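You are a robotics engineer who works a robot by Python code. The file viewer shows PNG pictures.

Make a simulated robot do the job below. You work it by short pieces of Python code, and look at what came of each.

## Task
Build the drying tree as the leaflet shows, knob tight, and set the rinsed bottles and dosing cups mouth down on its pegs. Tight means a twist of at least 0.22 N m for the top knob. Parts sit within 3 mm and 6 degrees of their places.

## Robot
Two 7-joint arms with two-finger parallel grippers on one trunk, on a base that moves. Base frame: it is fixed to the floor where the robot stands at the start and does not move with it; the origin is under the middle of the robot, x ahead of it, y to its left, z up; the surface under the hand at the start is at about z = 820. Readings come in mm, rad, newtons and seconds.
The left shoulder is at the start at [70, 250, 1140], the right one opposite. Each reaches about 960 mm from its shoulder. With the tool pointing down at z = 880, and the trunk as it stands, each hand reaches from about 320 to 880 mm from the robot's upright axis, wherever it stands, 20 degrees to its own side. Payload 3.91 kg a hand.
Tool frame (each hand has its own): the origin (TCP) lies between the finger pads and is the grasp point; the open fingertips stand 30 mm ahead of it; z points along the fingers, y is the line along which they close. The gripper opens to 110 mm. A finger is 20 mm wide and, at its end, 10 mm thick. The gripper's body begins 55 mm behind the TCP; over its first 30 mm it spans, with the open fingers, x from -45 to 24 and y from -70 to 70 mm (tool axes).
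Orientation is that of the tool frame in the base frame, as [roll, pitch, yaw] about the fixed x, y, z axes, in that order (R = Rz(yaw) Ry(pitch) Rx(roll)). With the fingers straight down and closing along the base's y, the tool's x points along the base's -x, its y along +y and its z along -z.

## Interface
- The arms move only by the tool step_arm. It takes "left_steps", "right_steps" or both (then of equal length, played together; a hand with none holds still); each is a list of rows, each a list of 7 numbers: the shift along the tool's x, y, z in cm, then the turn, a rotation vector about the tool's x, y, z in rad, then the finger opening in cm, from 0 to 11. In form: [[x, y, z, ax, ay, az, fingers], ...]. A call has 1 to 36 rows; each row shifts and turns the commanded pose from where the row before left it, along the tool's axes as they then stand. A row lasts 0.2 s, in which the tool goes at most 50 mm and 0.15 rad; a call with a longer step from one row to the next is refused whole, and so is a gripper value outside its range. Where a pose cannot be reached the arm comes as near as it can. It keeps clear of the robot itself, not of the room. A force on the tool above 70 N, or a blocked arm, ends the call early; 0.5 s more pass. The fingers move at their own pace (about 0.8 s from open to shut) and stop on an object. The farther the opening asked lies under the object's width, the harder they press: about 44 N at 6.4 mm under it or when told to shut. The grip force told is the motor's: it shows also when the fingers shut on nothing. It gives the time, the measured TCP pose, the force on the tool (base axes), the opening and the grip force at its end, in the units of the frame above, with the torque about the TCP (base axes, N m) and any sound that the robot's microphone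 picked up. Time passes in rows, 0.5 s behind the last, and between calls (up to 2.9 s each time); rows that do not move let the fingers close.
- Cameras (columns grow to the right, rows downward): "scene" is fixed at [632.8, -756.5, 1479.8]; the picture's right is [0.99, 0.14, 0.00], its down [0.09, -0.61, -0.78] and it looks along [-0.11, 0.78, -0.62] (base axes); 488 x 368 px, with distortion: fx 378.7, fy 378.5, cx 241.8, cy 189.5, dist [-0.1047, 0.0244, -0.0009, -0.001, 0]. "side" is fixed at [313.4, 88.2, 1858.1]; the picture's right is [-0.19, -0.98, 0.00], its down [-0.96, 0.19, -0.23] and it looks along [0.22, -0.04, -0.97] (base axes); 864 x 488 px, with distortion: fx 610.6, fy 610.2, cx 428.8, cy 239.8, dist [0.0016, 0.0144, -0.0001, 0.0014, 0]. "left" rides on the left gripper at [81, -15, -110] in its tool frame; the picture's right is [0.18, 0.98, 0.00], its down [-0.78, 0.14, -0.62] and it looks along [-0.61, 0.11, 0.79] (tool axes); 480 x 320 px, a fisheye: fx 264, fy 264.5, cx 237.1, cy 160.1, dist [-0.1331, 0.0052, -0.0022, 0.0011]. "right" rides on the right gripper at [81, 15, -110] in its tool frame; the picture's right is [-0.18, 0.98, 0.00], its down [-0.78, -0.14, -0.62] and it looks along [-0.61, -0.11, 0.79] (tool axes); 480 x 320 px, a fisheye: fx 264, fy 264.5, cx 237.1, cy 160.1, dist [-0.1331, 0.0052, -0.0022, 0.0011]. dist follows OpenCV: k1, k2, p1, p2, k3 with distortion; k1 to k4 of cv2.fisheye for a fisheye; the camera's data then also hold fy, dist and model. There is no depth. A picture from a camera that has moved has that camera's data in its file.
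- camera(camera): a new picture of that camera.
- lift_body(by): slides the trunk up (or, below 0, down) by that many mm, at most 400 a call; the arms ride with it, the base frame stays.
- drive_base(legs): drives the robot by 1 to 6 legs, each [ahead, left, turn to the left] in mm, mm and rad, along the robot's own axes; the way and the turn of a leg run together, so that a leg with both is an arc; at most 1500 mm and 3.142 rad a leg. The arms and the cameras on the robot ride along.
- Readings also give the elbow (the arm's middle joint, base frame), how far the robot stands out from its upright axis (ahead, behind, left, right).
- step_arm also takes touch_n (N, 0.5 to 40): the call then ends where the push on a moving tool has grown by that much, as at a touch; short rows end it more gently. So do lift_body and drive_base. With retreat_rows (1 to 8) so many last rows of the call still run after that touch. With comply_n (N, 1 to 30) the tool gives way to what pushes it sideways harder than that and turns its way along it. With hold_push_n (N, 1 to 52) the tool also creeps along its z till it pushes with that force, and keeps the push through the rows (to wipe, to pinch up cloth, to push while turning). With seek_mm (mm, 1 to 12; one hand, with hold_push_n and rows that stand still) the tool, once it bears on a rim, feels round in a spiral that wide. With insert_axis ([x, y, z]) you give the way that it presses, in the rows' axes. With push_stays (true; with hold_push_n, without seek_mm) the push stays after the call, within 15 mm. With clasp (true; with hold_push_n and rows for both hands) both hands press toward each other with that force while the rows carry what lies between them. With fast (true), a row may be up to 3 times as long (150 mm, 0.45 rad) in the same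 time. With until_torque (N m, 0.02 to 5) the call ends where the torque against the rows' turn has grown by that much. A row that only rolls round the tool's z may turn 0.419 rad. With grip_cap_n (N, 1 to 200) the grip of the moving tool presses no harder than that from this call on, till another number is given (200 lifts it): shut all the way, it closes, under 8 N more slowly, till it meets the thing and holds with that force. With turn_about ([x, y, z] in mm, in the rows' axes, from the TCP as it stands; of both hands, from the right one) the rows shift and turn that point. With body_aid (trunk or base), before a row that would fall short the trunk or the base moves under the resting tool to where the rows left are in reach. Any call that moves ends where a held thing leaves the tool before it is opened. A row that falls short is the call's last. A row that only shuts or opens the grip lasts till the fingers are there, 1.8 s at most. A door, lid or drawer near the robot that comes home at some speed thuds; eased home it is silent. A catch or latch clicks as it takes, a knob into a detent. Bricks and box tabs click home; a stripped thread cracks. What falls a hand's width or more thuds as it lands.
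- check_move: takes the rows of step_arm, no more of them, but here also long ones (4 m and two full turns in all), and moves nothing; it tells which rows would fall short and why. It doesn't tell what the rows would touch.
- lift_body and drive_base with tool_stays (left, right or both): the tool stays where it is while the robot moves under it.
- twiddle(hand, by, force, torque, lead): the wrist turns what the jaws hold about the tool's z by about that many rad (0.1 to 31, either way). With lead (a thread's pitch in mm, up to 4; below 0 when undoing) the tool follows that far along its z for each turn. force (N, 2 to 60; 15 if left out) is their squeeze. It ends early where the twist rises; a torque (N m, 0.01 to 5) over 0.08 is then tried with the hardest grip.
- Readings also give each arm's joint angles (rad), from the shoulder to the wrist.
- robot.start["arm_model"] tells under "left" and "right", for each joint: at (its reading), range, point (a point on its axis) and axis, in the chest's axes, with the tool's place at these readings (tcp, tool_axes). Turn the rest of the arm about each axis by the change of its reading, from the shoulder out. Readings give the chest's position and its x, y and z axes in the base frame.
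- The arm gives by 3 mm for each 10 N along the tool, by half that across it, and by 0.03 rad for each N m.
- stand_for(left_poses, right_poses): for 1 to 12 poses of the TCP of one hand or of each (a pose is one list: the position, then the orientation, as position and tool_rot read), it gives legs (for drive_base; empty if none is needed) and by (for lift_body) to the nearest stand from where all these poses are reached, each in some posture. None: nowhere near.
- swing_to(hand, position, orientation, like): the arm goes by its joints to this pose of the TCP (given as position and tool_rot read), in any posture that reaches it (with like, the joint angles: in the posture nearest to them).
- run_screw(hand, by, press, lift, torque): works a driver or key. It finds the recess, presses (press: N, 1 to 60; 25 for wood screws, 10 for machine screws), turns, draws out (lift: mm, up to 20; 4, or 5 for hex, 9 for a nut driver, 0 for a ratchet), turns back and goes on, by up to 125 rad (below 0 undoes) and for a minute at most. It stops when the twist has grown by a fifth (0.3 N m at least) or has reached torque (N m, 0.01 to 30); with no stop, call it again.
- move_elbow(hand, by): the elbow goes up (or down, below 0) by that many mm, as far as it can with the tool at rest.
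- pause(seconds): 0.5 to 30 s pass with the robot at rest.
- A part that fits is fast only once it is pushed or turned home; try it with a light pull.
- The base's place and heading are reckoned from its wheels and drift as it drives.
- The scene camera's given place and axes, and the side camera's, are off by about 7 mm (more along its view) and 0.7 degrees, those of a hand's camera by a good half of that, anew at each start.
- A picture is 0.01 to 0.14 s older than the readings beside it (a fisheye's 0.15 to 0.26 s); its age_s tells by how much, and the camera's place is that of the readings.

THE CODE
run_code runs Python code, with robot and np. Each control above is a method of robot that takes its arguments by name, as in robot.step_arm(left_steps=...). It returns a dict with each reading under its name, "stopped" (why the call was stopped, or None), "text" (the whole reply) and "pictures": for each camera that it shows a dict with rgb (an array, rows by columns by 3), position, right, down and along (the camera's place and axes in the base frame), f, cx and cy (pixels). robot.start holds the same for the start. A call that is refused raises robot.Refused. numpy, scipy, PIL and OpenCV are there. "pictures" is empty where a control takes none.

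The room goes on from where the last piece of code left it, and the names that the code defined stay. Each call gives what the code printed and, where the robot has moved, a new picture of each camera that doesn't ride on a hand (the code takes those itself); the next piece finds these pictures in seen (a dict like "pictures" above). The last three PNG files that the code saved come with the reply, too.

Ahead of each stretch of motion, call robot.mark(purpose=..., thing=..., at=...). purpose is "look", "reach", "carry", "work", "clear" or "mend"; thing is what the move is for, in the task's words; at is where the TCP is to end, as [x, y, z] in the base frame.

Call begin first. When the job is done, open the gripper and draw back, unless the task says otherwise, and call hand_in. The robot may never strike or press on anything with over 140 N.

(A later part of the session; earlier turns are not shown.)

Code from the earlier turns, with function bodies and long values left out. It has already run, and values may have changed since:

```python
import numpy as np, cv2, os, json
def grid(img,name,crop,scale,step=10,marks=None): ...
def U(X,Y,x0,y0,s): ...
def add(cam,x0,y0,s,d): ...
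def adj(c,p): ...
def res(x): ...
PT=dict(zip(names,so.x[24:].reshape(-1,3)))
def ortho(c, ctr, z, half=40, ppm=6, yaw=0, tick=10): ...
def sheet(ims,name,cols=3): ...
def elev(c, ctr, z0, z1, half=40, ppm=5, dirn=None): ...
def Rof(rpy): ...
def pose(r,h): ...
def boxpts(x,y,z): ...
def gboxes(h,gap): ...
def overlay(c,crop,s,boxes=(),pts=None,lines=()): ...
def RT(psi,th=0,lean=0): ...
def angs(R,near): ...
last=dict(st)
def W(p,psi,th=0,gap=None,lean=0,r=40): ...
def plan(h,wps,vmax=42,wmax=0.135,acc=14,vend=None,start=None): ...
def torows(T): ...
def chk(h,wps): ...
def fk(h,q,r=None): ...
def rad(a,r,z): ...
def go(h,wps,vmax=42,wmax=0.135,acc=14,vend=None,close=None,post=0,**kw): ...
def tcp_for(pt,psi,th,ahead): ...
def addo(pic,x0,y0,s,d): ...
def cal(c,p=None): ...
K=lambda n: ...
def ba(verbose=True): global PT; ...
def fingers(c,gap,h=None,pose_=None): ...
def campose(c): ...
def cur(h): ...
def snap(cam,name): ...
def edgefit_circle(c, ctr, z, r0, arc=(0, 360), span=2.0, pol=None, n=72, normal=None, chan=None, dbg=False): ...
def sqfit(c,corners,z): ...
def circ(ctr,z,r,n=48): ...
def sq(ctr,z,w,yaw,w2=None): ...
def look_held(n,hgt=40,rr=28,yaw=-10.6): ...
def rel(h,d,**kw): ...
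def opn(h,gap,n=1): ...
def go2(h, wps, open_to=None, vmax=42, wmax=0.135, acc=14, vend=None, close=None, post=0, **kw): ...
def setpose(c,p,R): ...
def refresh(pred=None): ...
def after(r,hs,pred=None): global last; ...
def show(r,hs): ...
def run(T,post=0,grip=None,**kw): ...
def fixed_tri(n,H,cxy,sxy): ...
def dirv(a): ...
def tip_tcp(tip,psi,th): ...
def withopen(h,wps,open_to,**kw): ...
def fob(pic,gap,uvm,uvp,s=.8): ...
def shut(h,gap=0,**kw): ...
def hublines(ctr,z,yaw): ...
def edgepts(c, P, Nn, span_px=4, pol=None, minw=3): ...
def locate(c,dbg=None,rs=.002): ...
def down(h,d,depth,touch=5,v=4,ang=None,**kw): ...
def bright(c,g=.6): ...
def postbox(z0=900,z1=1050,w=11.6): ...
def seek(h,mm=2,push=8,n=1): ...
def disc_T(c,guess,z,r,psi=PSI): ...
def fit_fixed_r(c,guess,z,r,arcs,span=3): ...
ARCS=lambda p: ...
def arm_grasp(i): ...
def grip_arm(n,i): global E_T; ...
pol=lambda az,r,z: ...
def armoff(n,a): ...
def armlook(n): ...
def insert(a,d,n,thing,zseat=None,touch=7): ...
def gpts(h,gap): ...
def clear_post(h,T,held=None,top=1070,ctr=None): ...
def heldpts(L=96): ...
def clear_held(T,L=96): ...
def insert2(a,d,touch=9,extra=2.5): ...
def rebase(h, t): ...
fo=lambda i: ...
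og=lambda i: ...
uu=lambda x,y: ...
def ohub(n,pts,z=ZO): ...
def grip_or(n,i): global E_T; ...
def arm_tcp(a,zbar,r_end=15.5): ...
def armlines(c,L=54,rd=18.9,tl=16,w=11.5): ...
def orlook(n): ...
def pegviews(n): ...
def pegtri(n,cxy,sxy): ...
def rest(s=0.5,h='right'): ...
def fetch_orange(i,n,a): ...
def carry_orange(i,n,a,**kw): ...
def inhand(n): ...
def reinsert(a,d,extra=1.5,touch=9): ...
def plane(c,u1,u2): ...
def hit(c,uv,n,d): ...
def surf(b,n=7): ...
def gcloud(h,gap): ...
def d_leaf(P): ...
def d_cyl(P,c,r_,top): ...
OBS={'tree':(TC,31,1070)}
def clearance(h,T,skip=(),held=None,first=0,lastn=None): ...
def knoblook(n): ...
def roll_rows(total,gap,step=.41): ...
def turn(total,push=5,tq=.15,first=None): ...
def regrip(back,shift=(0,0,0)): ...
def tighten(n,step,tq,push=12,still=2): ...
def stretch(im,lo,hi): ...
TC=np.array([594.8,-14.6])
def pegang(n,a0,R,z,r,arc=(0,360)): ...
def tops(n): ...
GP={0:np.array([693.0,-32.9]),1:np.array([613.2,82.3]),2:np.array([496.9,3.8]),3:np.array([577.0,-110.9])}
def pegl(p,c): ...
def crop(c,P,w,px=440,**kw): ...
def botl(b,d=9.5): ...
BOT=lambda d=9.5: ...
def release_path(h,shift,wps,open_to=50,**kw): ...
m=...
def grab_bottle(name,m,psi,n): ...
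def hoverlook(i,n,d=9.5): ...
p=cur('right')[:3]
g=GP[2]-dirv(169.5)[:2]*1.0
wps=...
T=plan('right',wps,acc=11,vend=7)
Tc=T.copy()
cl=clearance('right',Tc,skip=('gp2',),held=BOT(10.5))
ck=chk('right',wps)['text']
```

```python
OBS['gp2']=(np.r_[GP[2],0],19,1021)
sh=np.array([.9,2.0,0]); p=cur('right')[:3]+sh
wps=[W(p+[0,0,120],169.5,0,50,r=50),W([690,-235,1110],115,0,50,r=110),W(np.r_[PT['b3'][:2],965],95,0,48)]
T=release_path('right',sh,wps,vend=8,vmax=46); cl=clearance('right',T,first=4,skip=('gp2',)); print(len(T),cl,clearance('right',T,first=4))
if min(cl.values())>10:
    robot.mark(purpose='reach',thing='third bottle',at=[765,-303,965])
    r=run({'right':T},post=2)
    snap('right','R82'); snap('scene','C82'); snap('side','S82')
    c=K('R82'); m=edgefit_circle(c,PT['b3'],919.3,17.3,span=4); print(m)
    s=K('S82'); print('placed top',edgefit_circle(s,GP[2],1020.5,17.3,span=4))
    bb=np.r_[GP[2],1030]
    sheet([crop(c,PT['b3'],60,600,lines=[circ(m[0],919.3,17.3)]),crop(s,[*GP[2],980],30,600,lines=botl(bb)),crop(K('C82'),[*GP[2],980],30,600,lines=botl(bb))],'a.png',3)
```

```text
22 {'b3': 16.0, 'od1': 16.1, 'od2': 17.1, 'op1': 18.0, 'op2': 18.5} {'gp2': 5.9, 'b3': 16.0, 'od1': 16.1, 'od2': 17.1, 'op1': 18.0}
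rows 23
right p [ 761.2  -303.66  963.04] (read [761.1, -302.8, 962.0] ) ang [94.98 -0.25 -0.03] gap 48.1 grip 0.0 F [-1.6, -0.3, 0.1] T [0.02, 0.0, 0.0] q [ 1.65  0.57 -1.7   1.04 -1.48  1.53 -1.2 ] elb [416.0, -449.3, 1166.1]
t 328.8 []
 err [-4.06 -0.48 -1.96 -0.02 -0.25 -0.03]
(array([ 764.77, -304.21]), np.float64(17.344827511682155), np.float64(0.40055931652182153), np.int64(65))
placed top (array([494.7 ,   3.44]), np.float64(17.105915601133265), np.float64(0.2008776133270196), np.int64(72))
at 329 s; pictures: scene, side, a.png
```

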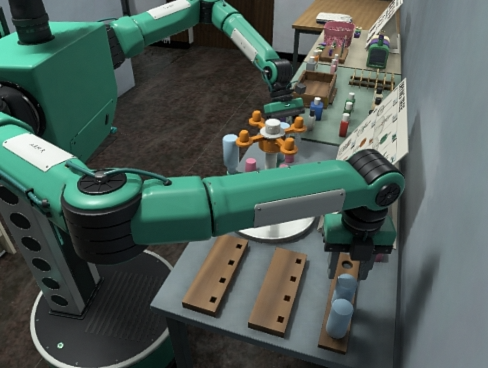

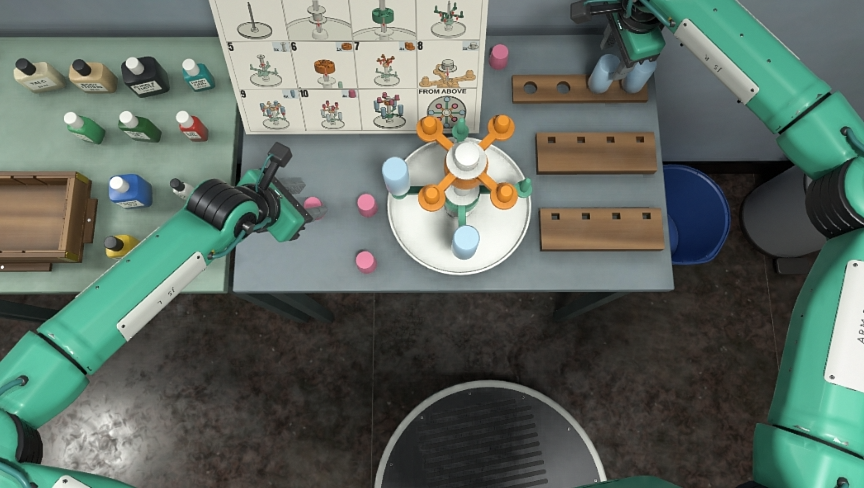

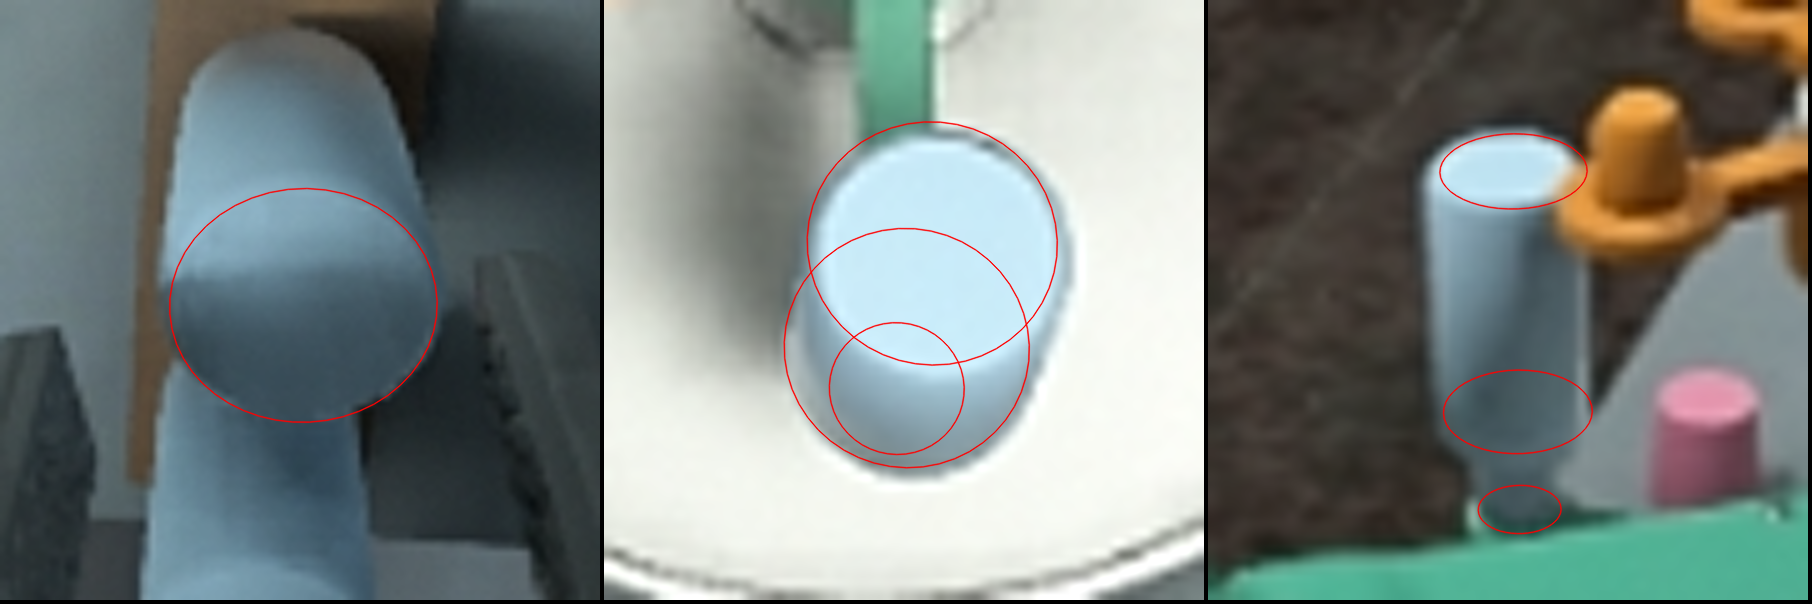

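```python
off=grab_bottle('third bottle',m[0]+[-.5,0],95,83)
if 35<last['right_finger_gap']<39 and last['right_gripper_force']>8:
    p=cur('right')[:3]; OBS.pop('b3'); g=GP[3]
    wps=[W(p+[0,0,135],95,0,r=80),W([*(g+[8,-45]),1100],79.5,0,r=40),W([*g,1097],79.5,0,r=12),W([*g,1083],79.5,0)]
    T=plan('right',wps,acc=11,vend=7); Tc=T.copy(); Tc[:,6]=37
    cl=clearance('right',Tc,skip=('gp3',),held=BOT()); print(len(T),cl); ck=chk('right',wps)['text']; print(ck)
    if min(cl.values())>12 and 'every row' in ck:
        robot.mark(purpose='carry',thing='third bottle',at=[577,-112,1030])
        r=run({'right':T},post=2); x=hoverlook(3,84,off[2])
```

```text
rows 5
right p [ 765.51 -303.93  929.81] (read [765.7, -302.9, 929.9] ) ang [95.03  0.05  0.14] gap 37.3 grip 12.7 F [0.7, 0.3, 0.1] T [0.01, 0.0, 0.0] q [ 1.6   0.56 -1.7   1.   -1.49  1.49 -1.22] elb [421.7, -442.3, 1152.7]
t 331.4 []
 err [1.24 0.28 0.31 0.03 0.05 0.14]
in hand [-0.09  0.26 10.51] (np.float64(16.885266538156134), np.float64(0.19286795730940298), np.int64(63))
15 {'b4': 21.9, 'od2': 23.9, 'od3': 24.9, 'op2': 28.8, 'op3': 29.8}
every row is in reach
rows 16
right p [ 576.23 -112.41 1084.46] (read [574.5, -113.0, 1085.3] ) ang [79.61 -0.05 -0.03] gap 37.3 grip 12.9 F [-0.9, 0.6, -0.9] T [0.02, 0.04, 0.02] q [ 1.86  0.56 -1.61  1.71 -1.31  1.64 -0.23] elb [407.9, -444.2, 1243.3]
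t 334.6 []
 err [-0.67 -0.31  1.46  0.11 -0.05 -0.03]
locate [-0.27 -0.09  0.19] [0. 0. 0.] n 55 med 0.018806239531814394
true tcp [ 575.96 -112.5  1084.65] peg [ 576.9 -112.1]
at 335 s; pictures: scene, side, a.png
```

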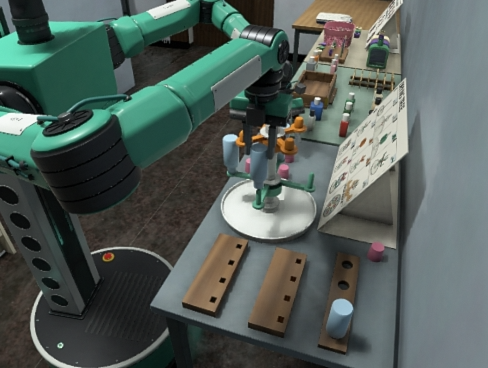

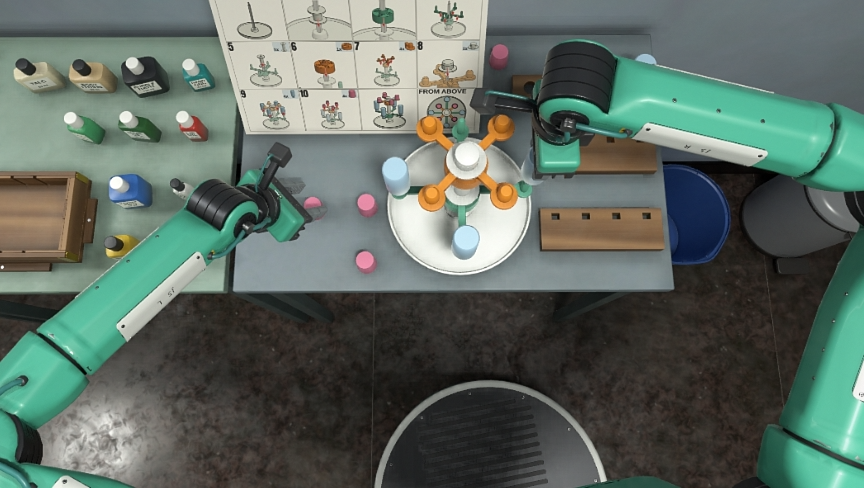

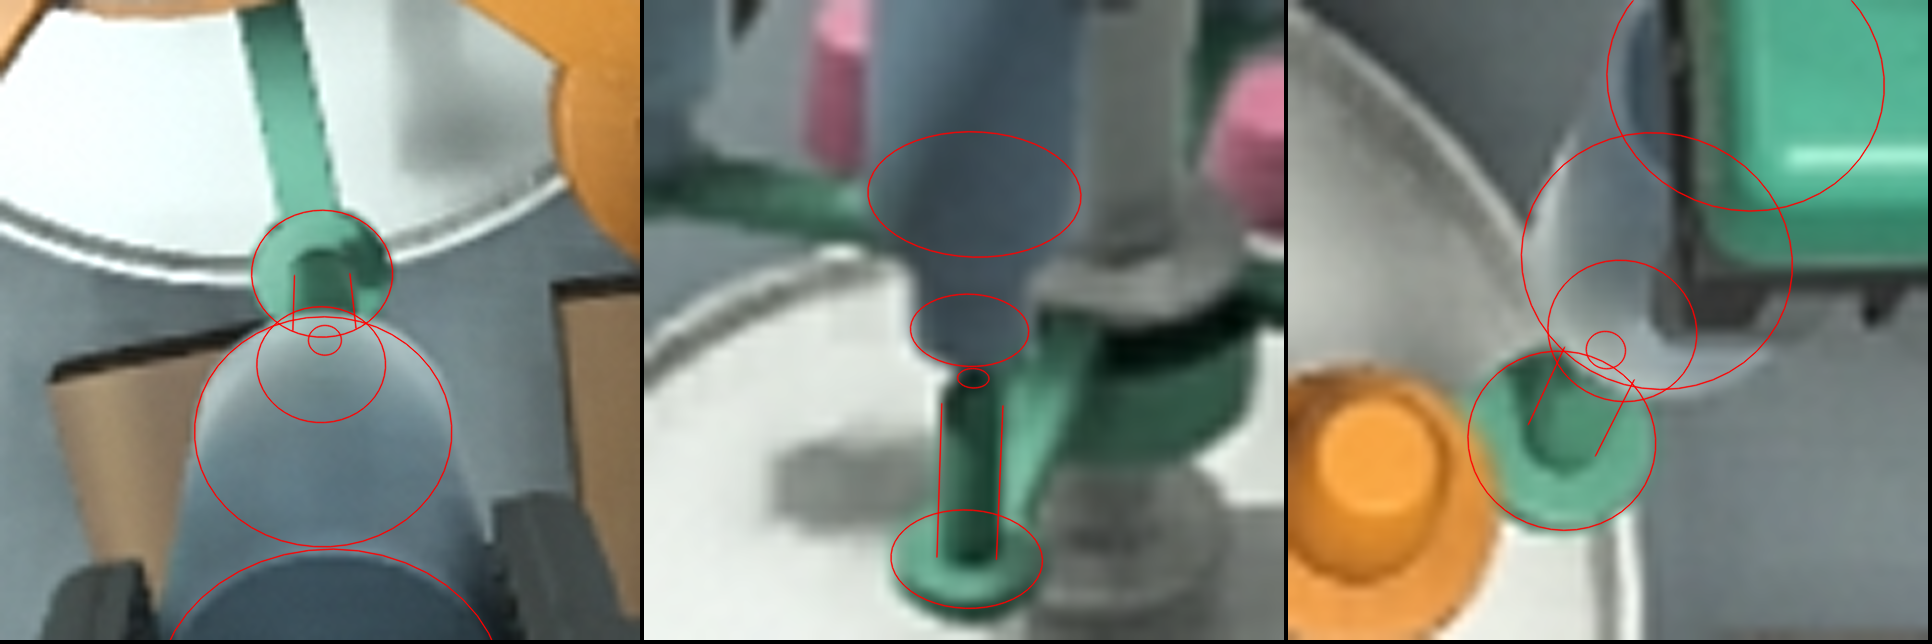

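```python
robot.mark(purpose='carry',thing='third bottle',at=[577,-112,1031])
r=down('right',(0.5,0.2),57,touch=3,v=5,ang=(79.5,0,0)); x=hoverlook(3,85,10.5)
```

```text
rows 12
right p [ 576.5  -113.38 1032.4 ] (read [576.8, -112.7, 1030.7] ) ang [79.19  0.02  0.1 ] gap 37.3 grip 13.0 F [0.5, 0.4, 1.6] T [0.05, -0.03, 0.0] q [ 1.8   0.56 -1.66  1.74 -1.38  1.56 -0.21] elb [406.7, -445.9, 1221.0]
t 337.8 ["stopped in row 12 (right hand): the force on the tool changed by as much as was asked; the commanded pose now lies on the row's line, as far along as the tool got"]
 err [-0.23 -1.18  4.94 -0.31  0.02  0.1 ]
locate [2.39 0.75 0.02] [ 0.01 -0.01 -0.  ] n 64 med 0.17384830889086056
true tcp [ 578.89 -112.64 1032.42] peg [ 576.9 -112.1]
at 338 s; pictures: scene, side, a.png
```

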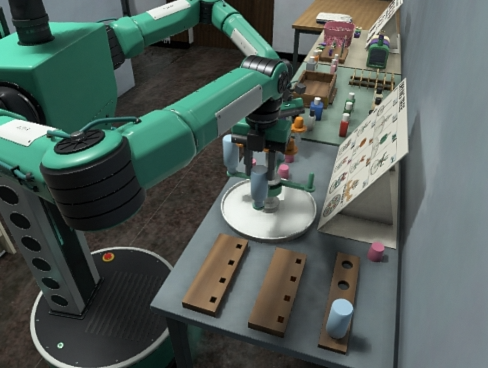

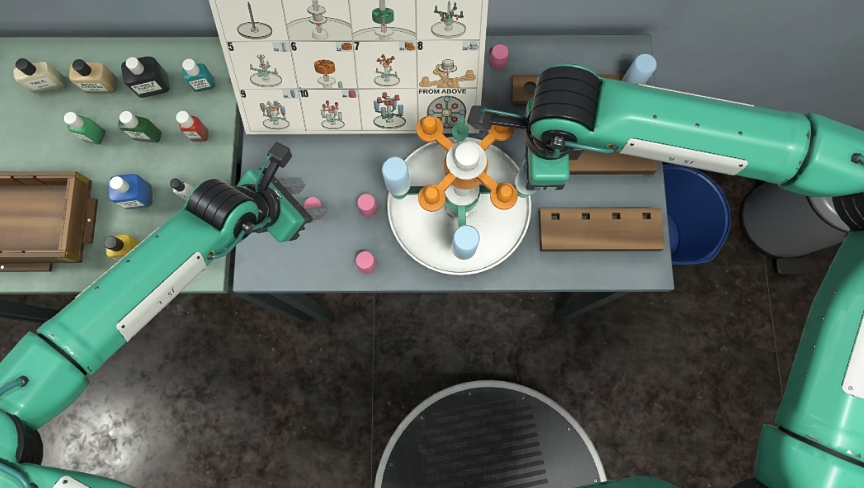

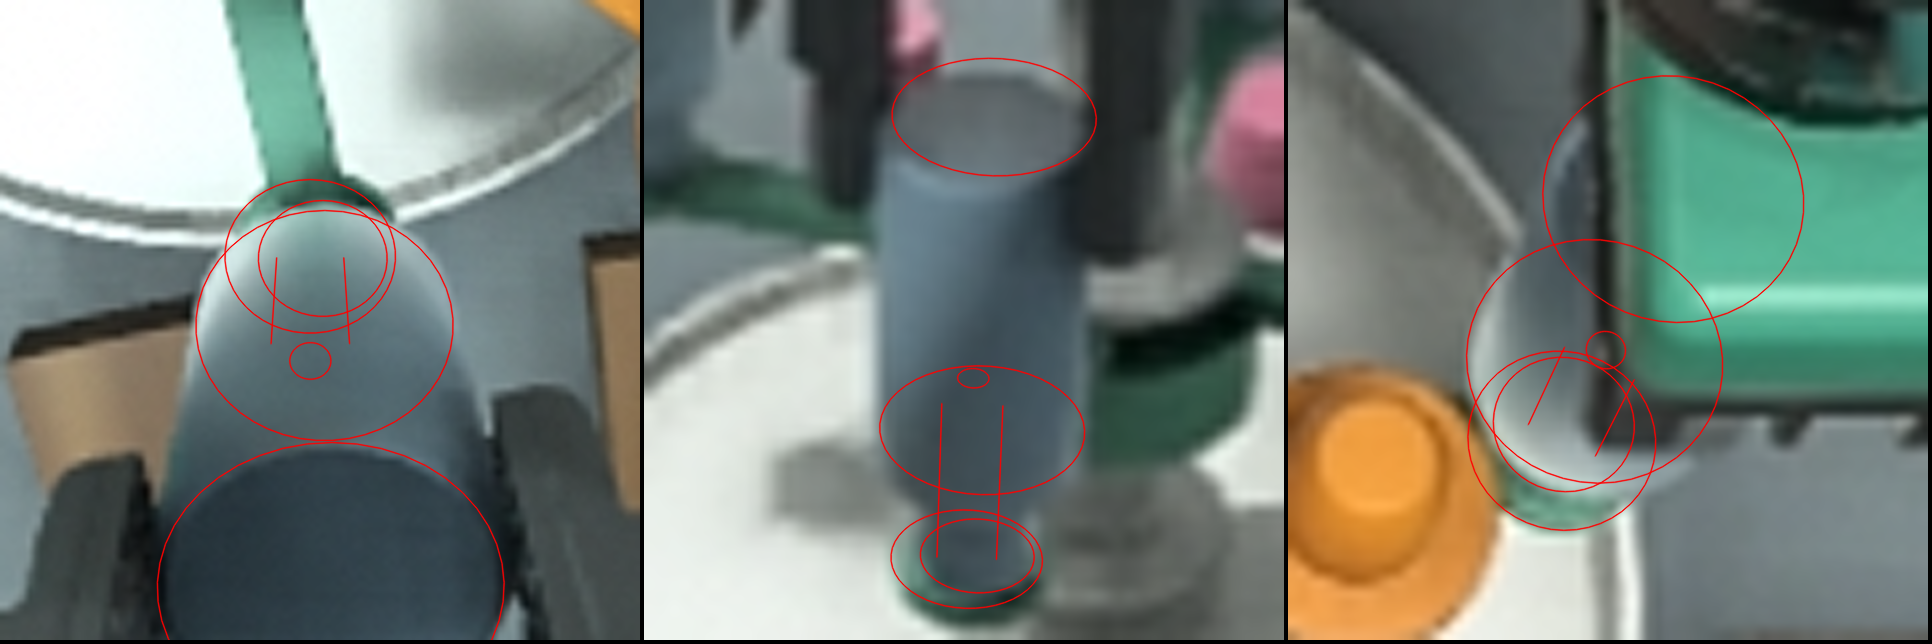

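```python
OBS['gp3']=(np.r_[GP[3],0],19,1021)
sh=np.zeros(3); p=cur('right')[:3]+sh
wps=[W(p+[0,0,70],79.5,0,50,r=35),W([660,-260,1085],110,0,50,r=90),W(np.r_[PT['b4'][:2],1000],138,0,48,r=25),W(np.r_[PT['b4'][:2],965],140,0,48)]
T=release_path('right',sh,wps,vend=8,vmax=46); cl=clearance('right',T,first=2,skip=('gp3',)); print(len(T),cl,clearance('right',T,first=2))
if min(cl.values())>10:
    robot.mark(purpose='reach',thing='fourth bottle',at=[754.5,-362,965])
    r=run({'right':T},post=2)
    snap('right','R86'); snap('scene','C86'); snap('side','S86')
    c=K('R86'); m=edgefit_circle(c,PT['b4'],919.3,17.3,span=4); print(m)
    s=K('S86'); print('placed top',edgefit_circle(s,GP[3],1020.5,17.3,span=4))
    bb=np.r_[GP[3],1030]
    sheet([crop(c,PT['b4'],60,600,lines=[circ(m[0],919.3,17.3)]),crop(s,[*GP[3],980],30,600,lines=botl(bb)),crop(K('C86'),[*GP[3],980],30,600,lines=botl(bb))],'a.png',3)
```

```text
17 {'b4': 16.0, 'od2': 17.9, 'od3': 19.3, 'op2': 19.9, 'op3': 20.8} {'gp3': 5.8, 'b4': 16.0, 'od2': 17.9, 'od3': 19.3, 'op2': 19.9}
rows 18
right p [ 755.34 -361.07  963.72] (read [756.1, -359.7, 961.1] ) ang [140.08  -0.01  -0.19] gap 48.8 grip 0.0 F [-0.5, 0.4, -0.4] T [-0.01, 0.03, -0.02] q [ 1.62  0.66 -1.64  1.03 -1.51  1.55 -2.07] elb [402.4, -479.9, 1157.7]
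t 341.9 []
 err [ 0.83  0.68 -1.28  0.08 -0.01 -0.19]
(array([ 753.3 , -364.15]), np.float64(18.60895918452845), np.float64(0.31658755058247934), np.int64(57))
placed top (array([ 578.  , -115.77]), np.float64(17.23082012203133), np.float64(0.1316185134491512), np.int64(59))
at 342 s; pictures: scene, side, a.png
```

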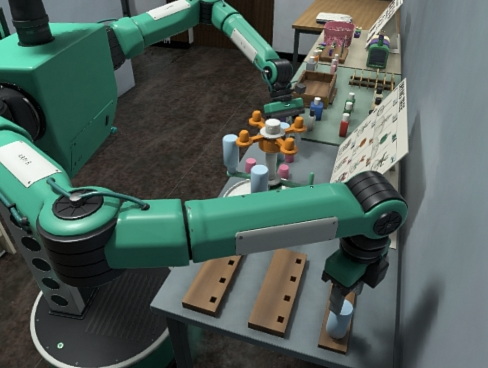

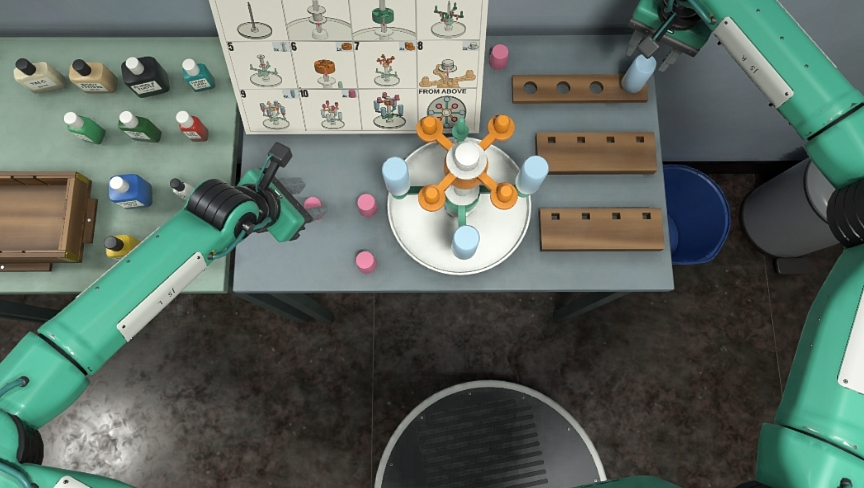

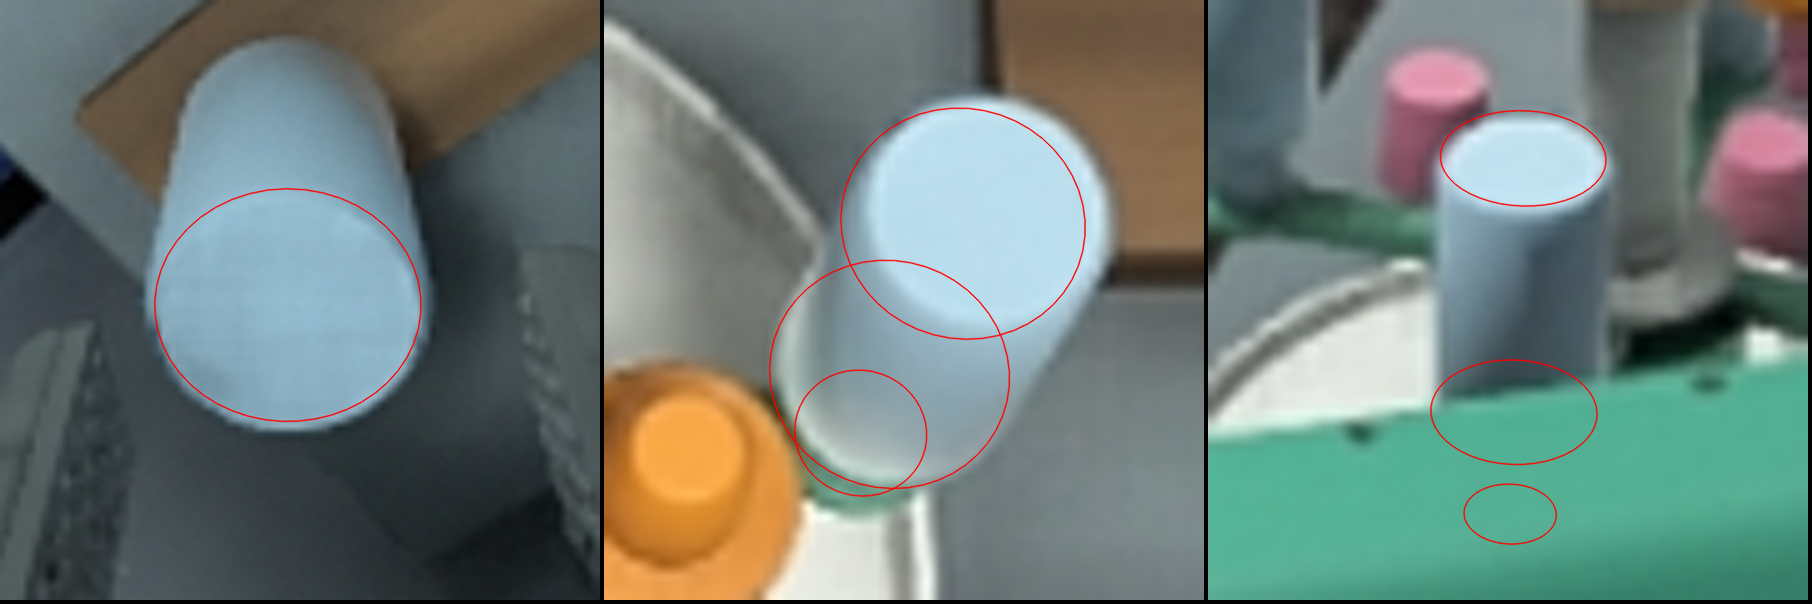

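```python
off=grab_bottle('fourth bottle',np.array([753.2,-363.0]),140,87)
if 35<last['right_finger_gap']<39 and last['right_gripper_force']>8:
    p=cur('right')[:3]; OBS.pop('b4'); g=GP[0]
    wps=[W(p+[0,0,125],140,0,r=80),W([*(g+[16,-55]),1100],169.5,0,r=45),W([*g,1097],169.5,0,r=12),W([*g,1083],169.5,0)]
    T=plan('right',wps,acc=11,vend=7); Tc=T.copy(); Tc[:,6]=37
    cl=clearance('right',Tc,skip=('gp0',),held=BOT()); print(len(T),cl); ck=chk('right',wps)['text']; print(ck)
    if min(cl.values())>12 and 'every row' in ck:
        robot.mark(purpose='carry',thing='fourth bottle',at=[693,-33,1030])
        r=run({'right':T},post=2); x=hoverlook(0,88,off[2])
```

```text
rows 5
right p [ 753.81 -362.37  928.47] (read [754.5, -362.0, 927.0] ) ang [140.1    0.15  -0.06] gap 36.9 grip 12.8 F [0.2, -0.2, 0.0] T [0.04, -0.04, -0.03] q [ 1.61  0.65 -1.71  1.03 -1.48  1.49 -2.08] elb [398.8, -479.5, 1147.2]
t 344.7 []
 err [ 0.61  0.63 -1.03  0.1   0.15 -0.06]
in hand [-0.82  0.31  9.17] (np.float64(17.157998758774358), np.float64(0.1896904738081382), np.int64(60))
17 {'od3': 24.4, 'od0': 25.7, 'op3': 29.4, 'op0': 30.5, 'tree': 50.4}
every row is in reach
rows 18
right p [ 692.9   -31.93 1082.84] (read [692.8, -31.9, 1083.1] ) ang [169.36   0.04  -0.  ] gap 36.9 grip 13.2 F [-0.3, 0.7, -0.5] T [0.0, 0.03, 0.0] q [ 1.8   0.22 -1.59  1.14 -1.37  1.69 -2.02] elb [453.9, -317.0, 1226.1]
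t 349.2 []
 err [-0.1   0.97 -0.16 -0.14  0.04 -0.  ]
locate [-0.31  2.28  0.44] [ 0.01  0.01 -0.  ] n 50 med 0.1755629692003638
true tcp [ 692.6   -29.65 1083.28] peg [693.  -32.9]
at 349 s; pictures: scene, side, a.png
```

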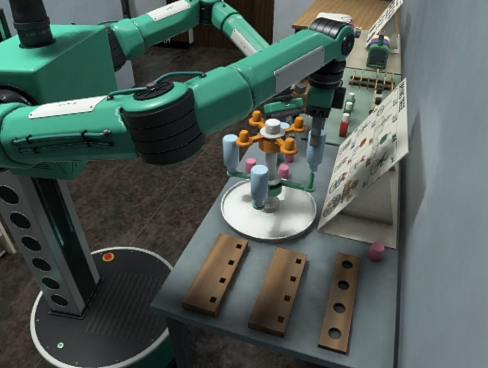

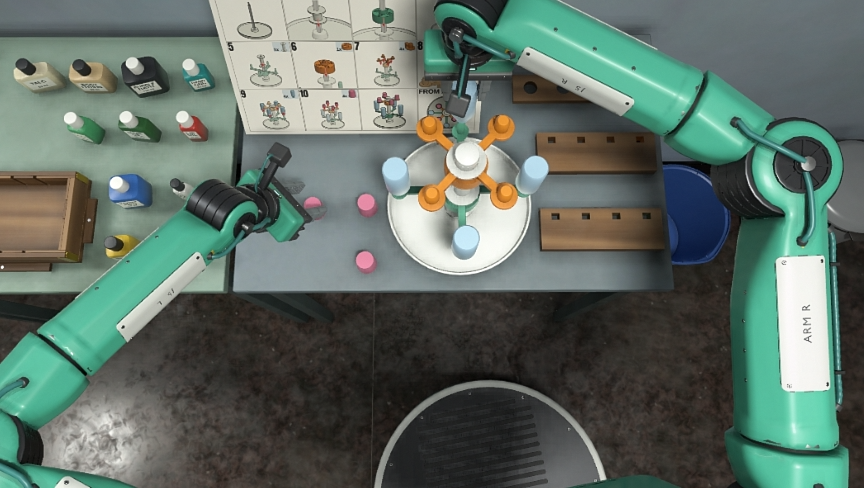

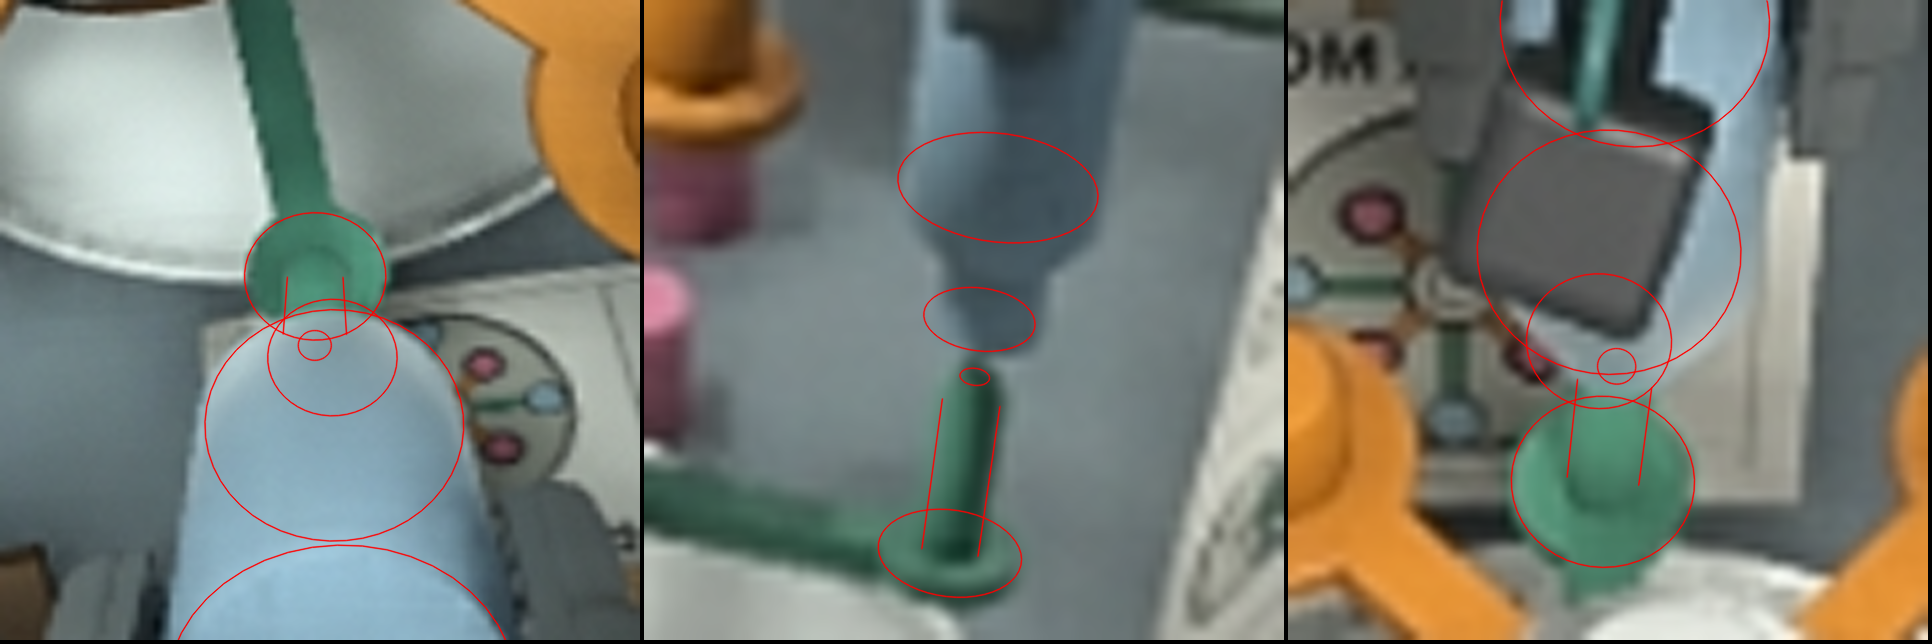

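```python
robot.mark(purpose='carry',thing='fourth bottle',at=[693,-33,1030])
r=down('right',(-1.6,-2.0),57,touch=3,v=5,ang=(169.5,0,0)); x=hoverlook(0,89,9.5)
```

```text
rows 12
right p [ 692.56  -33.86 1028.26] (read [691.8, -33.8, 1028.7] ) ang [169.78  -0.05  -0.05] gap 37.0 grip 12.9 F [0.4, 0.9, 2.4] T [0.05, -0.01, 0.01] q [ 1.74  0.24 -1.62  1.2  -1.42  1.62 -2.  ] elb [458.2, -322.4, 1199.0]
t 352.4 ["stopped in row 12 (right hand): the force on the tool changed by as much as was asked; the commanded pose now lies on the row's line, as far along as the tool got"]
 err [ 1.26  0.07  2.41  0.28 -0.05 -0.05]
locate [-0.22  0.47  2.02] [ 0.    0.01 -0.  ] n 58 med 0.19188417203236766
true tcp [ 692.35  -33.38 1030.27] peg [693.  -32.9]
at 352 s; pictures: scene, side, a.png
```

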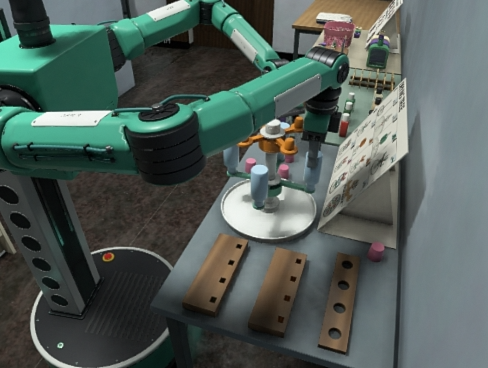

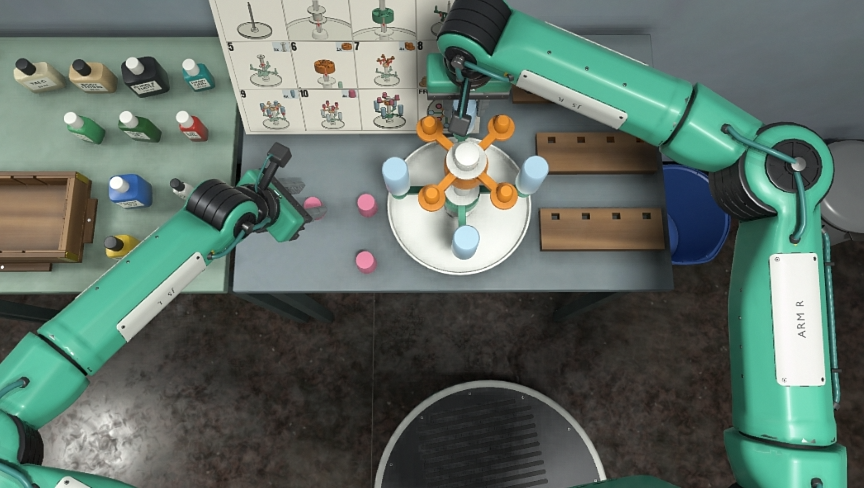

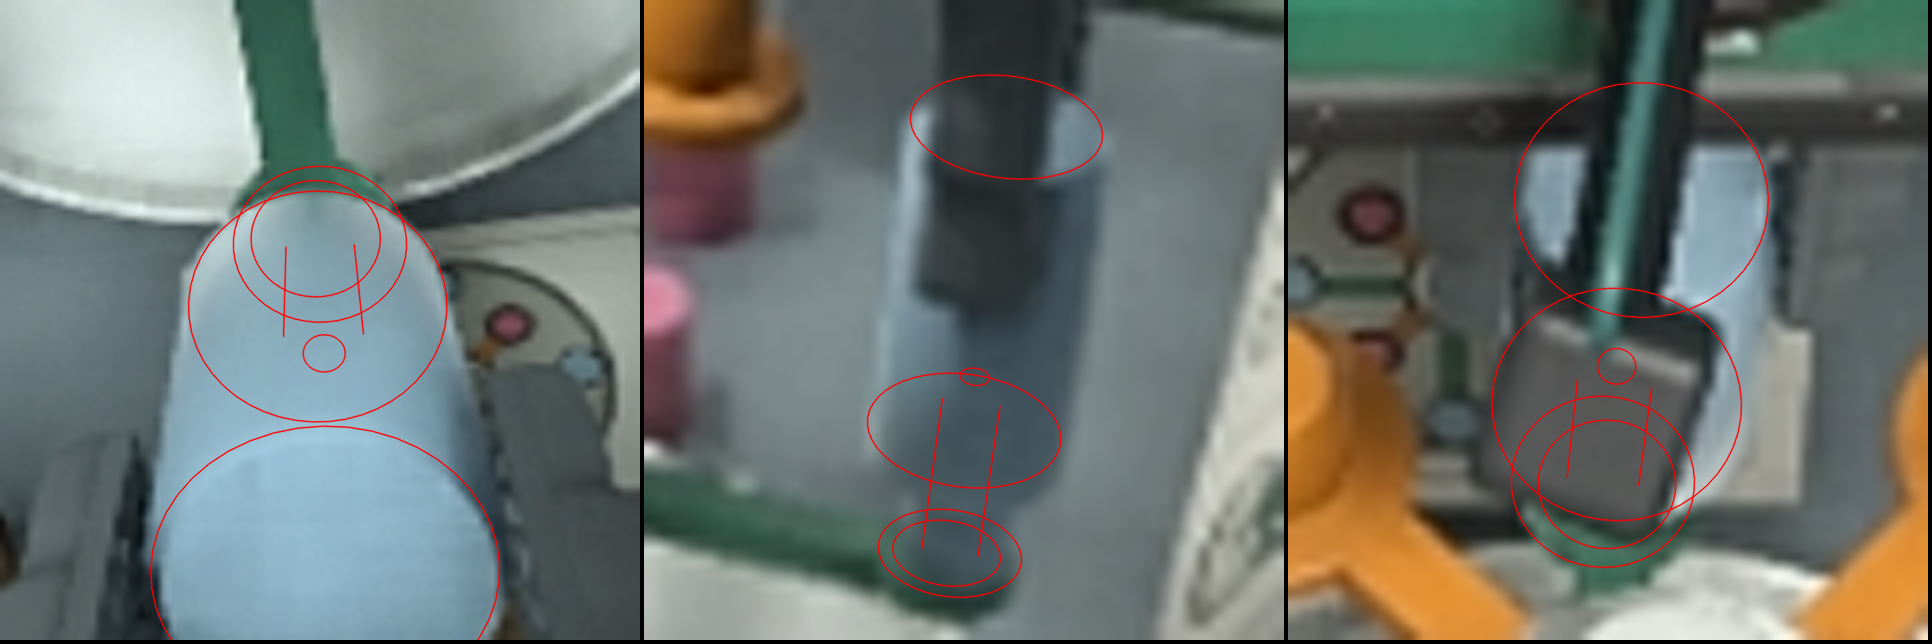

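```python
OBS['gp0']=(np.r_[GP[0],0],19,1021)
print(edgefit_circle(K('S89'),PT['cD'],854,14,span=3),edgefit_circle(K('C89'),PT['cD'],854,14,span=3),edgefit_circle(K('R74'),PT['cD'],854,14,span=3))
cD=np.array([856.9,-142.,842.])
for th in (-45,-35,30,40,50):
    for ps in ((185,200,215,230) if th<0 else (5,20,35,50,65)):
        t=np.r_[tcp_for(cD,ps,th,22),ps,th,0,44]
        cl=clearance('right',np.array([t+[0,0,40,0,0,0,0],t]),skip=('cD',))
        t2=np.r_[tcp_for(np.r_[OBS['op3'][0][:2],1073],ps,th,22),ps,th,0,44]
        cl2=clearance('right',np.array([t2+[0,0,30,0,0,0,0],t2]),skip=('op3','od3'))
        print(th,ps,cl['leaf'],cl['wall'],list(cl2.items())[:2])
sheet([overlay(K('R74'),(230,0,400,130),5),overlay(K('S86'),(460,0,560,110),6)],'a.png',2)
```

```text
(array([ 855.52, -143.29]), np.float64(13.434734190729037), np.float64(0.8803507019180348), np.int64(70)) (array([ 857.47, -140.7 ]), np.float64(14.357697852946679), np.float64(0.17289519467691505), np.int64(55)) (array([ 854.55, -143.71]), np.float64(14.465760728017747), np.float64(0.12797739777366246), np.int64(72))
-45 185 -18.0 31.4 [('tree', -2.9), ('op2', 40.5)]
-45 200 -1.9 24.8 [('tree', -2.9), ('op2', 37.0)]
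-45 215 7.2 20.0 [('tree', 5.0), ('op2', 36.5)]
-45 230 12.1 10.0 [('tree', 5.8), ('op2', 40.2)]
-35 185 -21.5 31.3 [('tree', 1.1), ('od0', 50.9)]
-35 200 -8.4 24.7 [('tree', 1.1), ('op2', 50.2)]
-35 215 7.2 19.7 [('tree', 5.7), ('op2', 45.9)]
-35 230 12.1 3.6 [('tree', 5.8), ('op2', 44.4)]
30 5 -23.3 27.2 [('tree', 3.1), ('op2', 48.4)]
30 20 -11.9 21.5 [('tree', 3.1), ('od0', 51.1)]
30 35 3.0 15.0 [('tree', 6.2), ('op2', 48.5)]
30 50 12.2 0.3 [('tree', 5.8), ('op2', 45.6)]
30 65 18.9 -10.9 [('tree', 6.3), ('op2', 47.4)]
40 5 -19.7 31.3 [('tree', -0.9), ('op2', 33.0)]
40 20 -5.1 24.7 [('tree', -0.9), ('op2', 39.7)]
40 35 7.2 20.0 [('tree', 5.2), ('op2', 42.6)]
40 50 12.0 6.9 [('tree', 5.8), ('op2', 43.1)]
40 65 18.8 -7.5 [('tree', 6.2), ('op2', 46.4)]
50 5 -16.4 31.6 [('tree', -5.1), ('op2', 17.2)]
50 20 1.2 24.9 [('tree', -3.0), ('op2', 28.3)]
50 35 7.3 20.1 [('tree', 4.6), ('op2', 30.1)]
50 50 12.3 13.0 [('tree', 5.8), ('op2', 35.7)]
50 65 19.0 -4.4 [('tree', 6.4), ('od2', 44.9)]
at 352 s; pictures: a.png
```

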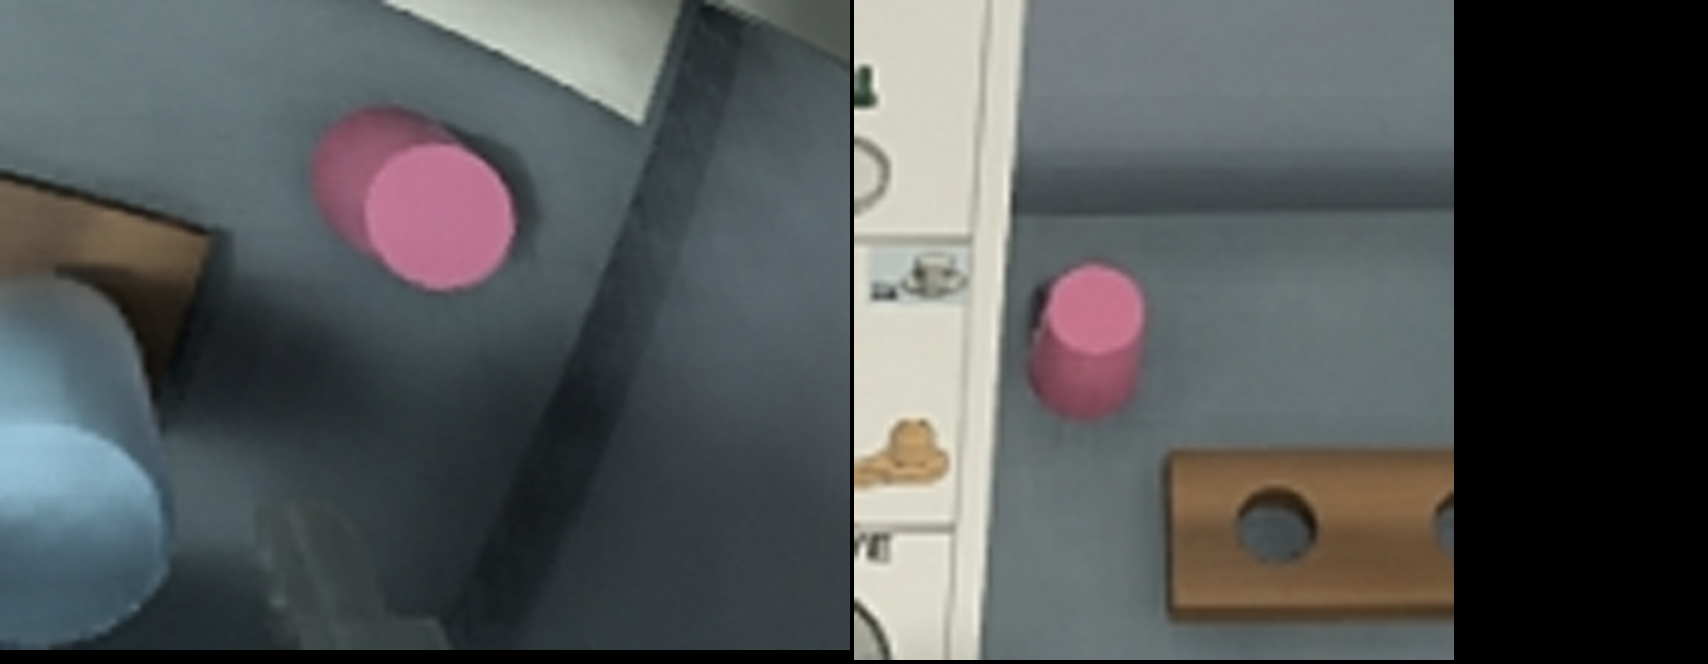

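```python
snap('left','L89'); c=K('L89')
for k in ('cA','cB','cC'): print(k,edgefit_circle(c,PT[k],854,14.2,span=3),edgefit_circle(K('S86'),PT[k],854,14.2,span=3))
OBS['tree']=(np.r_[TC,0],31,1058); OBS['knob']=(np.r_[TC,0],17,1083)
cD=np.array([855.8,-142.8,842.]); hD=tcp_for(cD,45,45,22)+[0,0,36]-dirv(45)*8
p=cur('right')[:3]
wR=[W(p+[0,0,85],169.5,0,50,r=35),W([735,-170,1095],115,8,48,r=70),W(hD+[0,0,55]-dirv(45)*45,52,42,44,r=40),W(hD,45,45,44)]
TR=release_path('right',np.zeros(3),wR,vend=8,vmax=48,wmax=.18); print(len(TR),clearance('right',TR,first=2,skip=('gp0','cD')),clearance('right',TR,first=2)); print(chk('right',wR+[W(tcp_for(cD,45,45,22),45,45)])['text'])
t2=tcp_for(np.r_[OBS['op3'][0][:2],1073],100,45,22)
print(chk('right',wR+[W(hD+[-40,-40,80],45,45),W(t2+[10,-40,50],100,45),W(t2,100,45)])['text'])
for k,i,ps in (('cA',0,290),('cA',0,270),('cC',2,302),('cC',2,330),('cB',1,302)):
    t=np.r_[tcp_for(np.r_[OBS['op%d'%i][0][:2],1073],ps,30,22),ps,30,0,44]
    print(k,i,ps,clearance('left',np.array([t+[0,0,30,0,0,0,0],t]),skip=('op%d'%i,'od%d'%i)),chk('left',[W(t[:3]+[0,0,40],ps,30),W(t[:3],ps,30)])['text'])
sheet([overlay(c,(100,0,400,220),4,lines=[circ(PT[b],854,14.2) for b in ('cA','cB','cC')]+[circ(PT[b],820,16.5) for b in ('cA','cB','cC')])],'a.png',1)
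```

```text
cA (array([635.89, 232.72]), np.float64(14.49553520691222), np.float64(0.12948251686458967), np.int64(72)) (array([635.62, 232.44]), np.float64(14.47975565377702), np.float64(0.1710847683062724), np.int64(56))
cB (array([624.04, 142.27]), np.float64(14.595047304464586), np.float64(0.00998499774013073), np.int64(72)) (array([623.96, 141.74]), np.float64(14.43591881023235), np.float64(0.13519245166292304), np.int64(72))
cC (array([525.6 , 160.63]), np.float64(14.624126396778644), np.float64(0.13463837552186142), np.int64(72)) (array([525.36, 160.25]), np.float64(14.654312445355714), np.float64(0.15252405969306793), np.int64(72))
22 {'op3': 17.1, 'op0': 17.2, 'od3': 17.3, 'leaf': 17.8, 'od0': 18.3} {'gp0': 5.0, 'cD': 12.6, 'op3': 17.1, 'op0': 17.2, 'od3': 17.3}
every row is in reach
every row is in reach
cA 0 290 {'tree': 11.3, 'knob': 19.8, 'op1': 45.6, 'od1': 48.9, 'gp1': 59.2} every row is in reach
cA 0 270 {'tree': 14.9, 'knob': 21.5, 'op1': 49.1, 'od1': 49.6, 'gp1': 52.3} every row is in reach
cC 2 302 {'tree': 8.3, 'knob': 16.2, 'op1': 49.5, 'od1': 52.9, 'od3': 53.7} every row is in reach
cC 2 330 {'tree': 13.1, 'knob': 19.6, 'op1': 46.2, 'od1': 49.2, 'gp2': 56.6} every row is in reach
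cB 1 302 {'tree': 33.5, 'gp2': 44.2, 'gp1': 44.5, 'knob': 44.8, 'od0': 53.7} every row is in reach
at 352 s; pictures: scene, side, a.png
```

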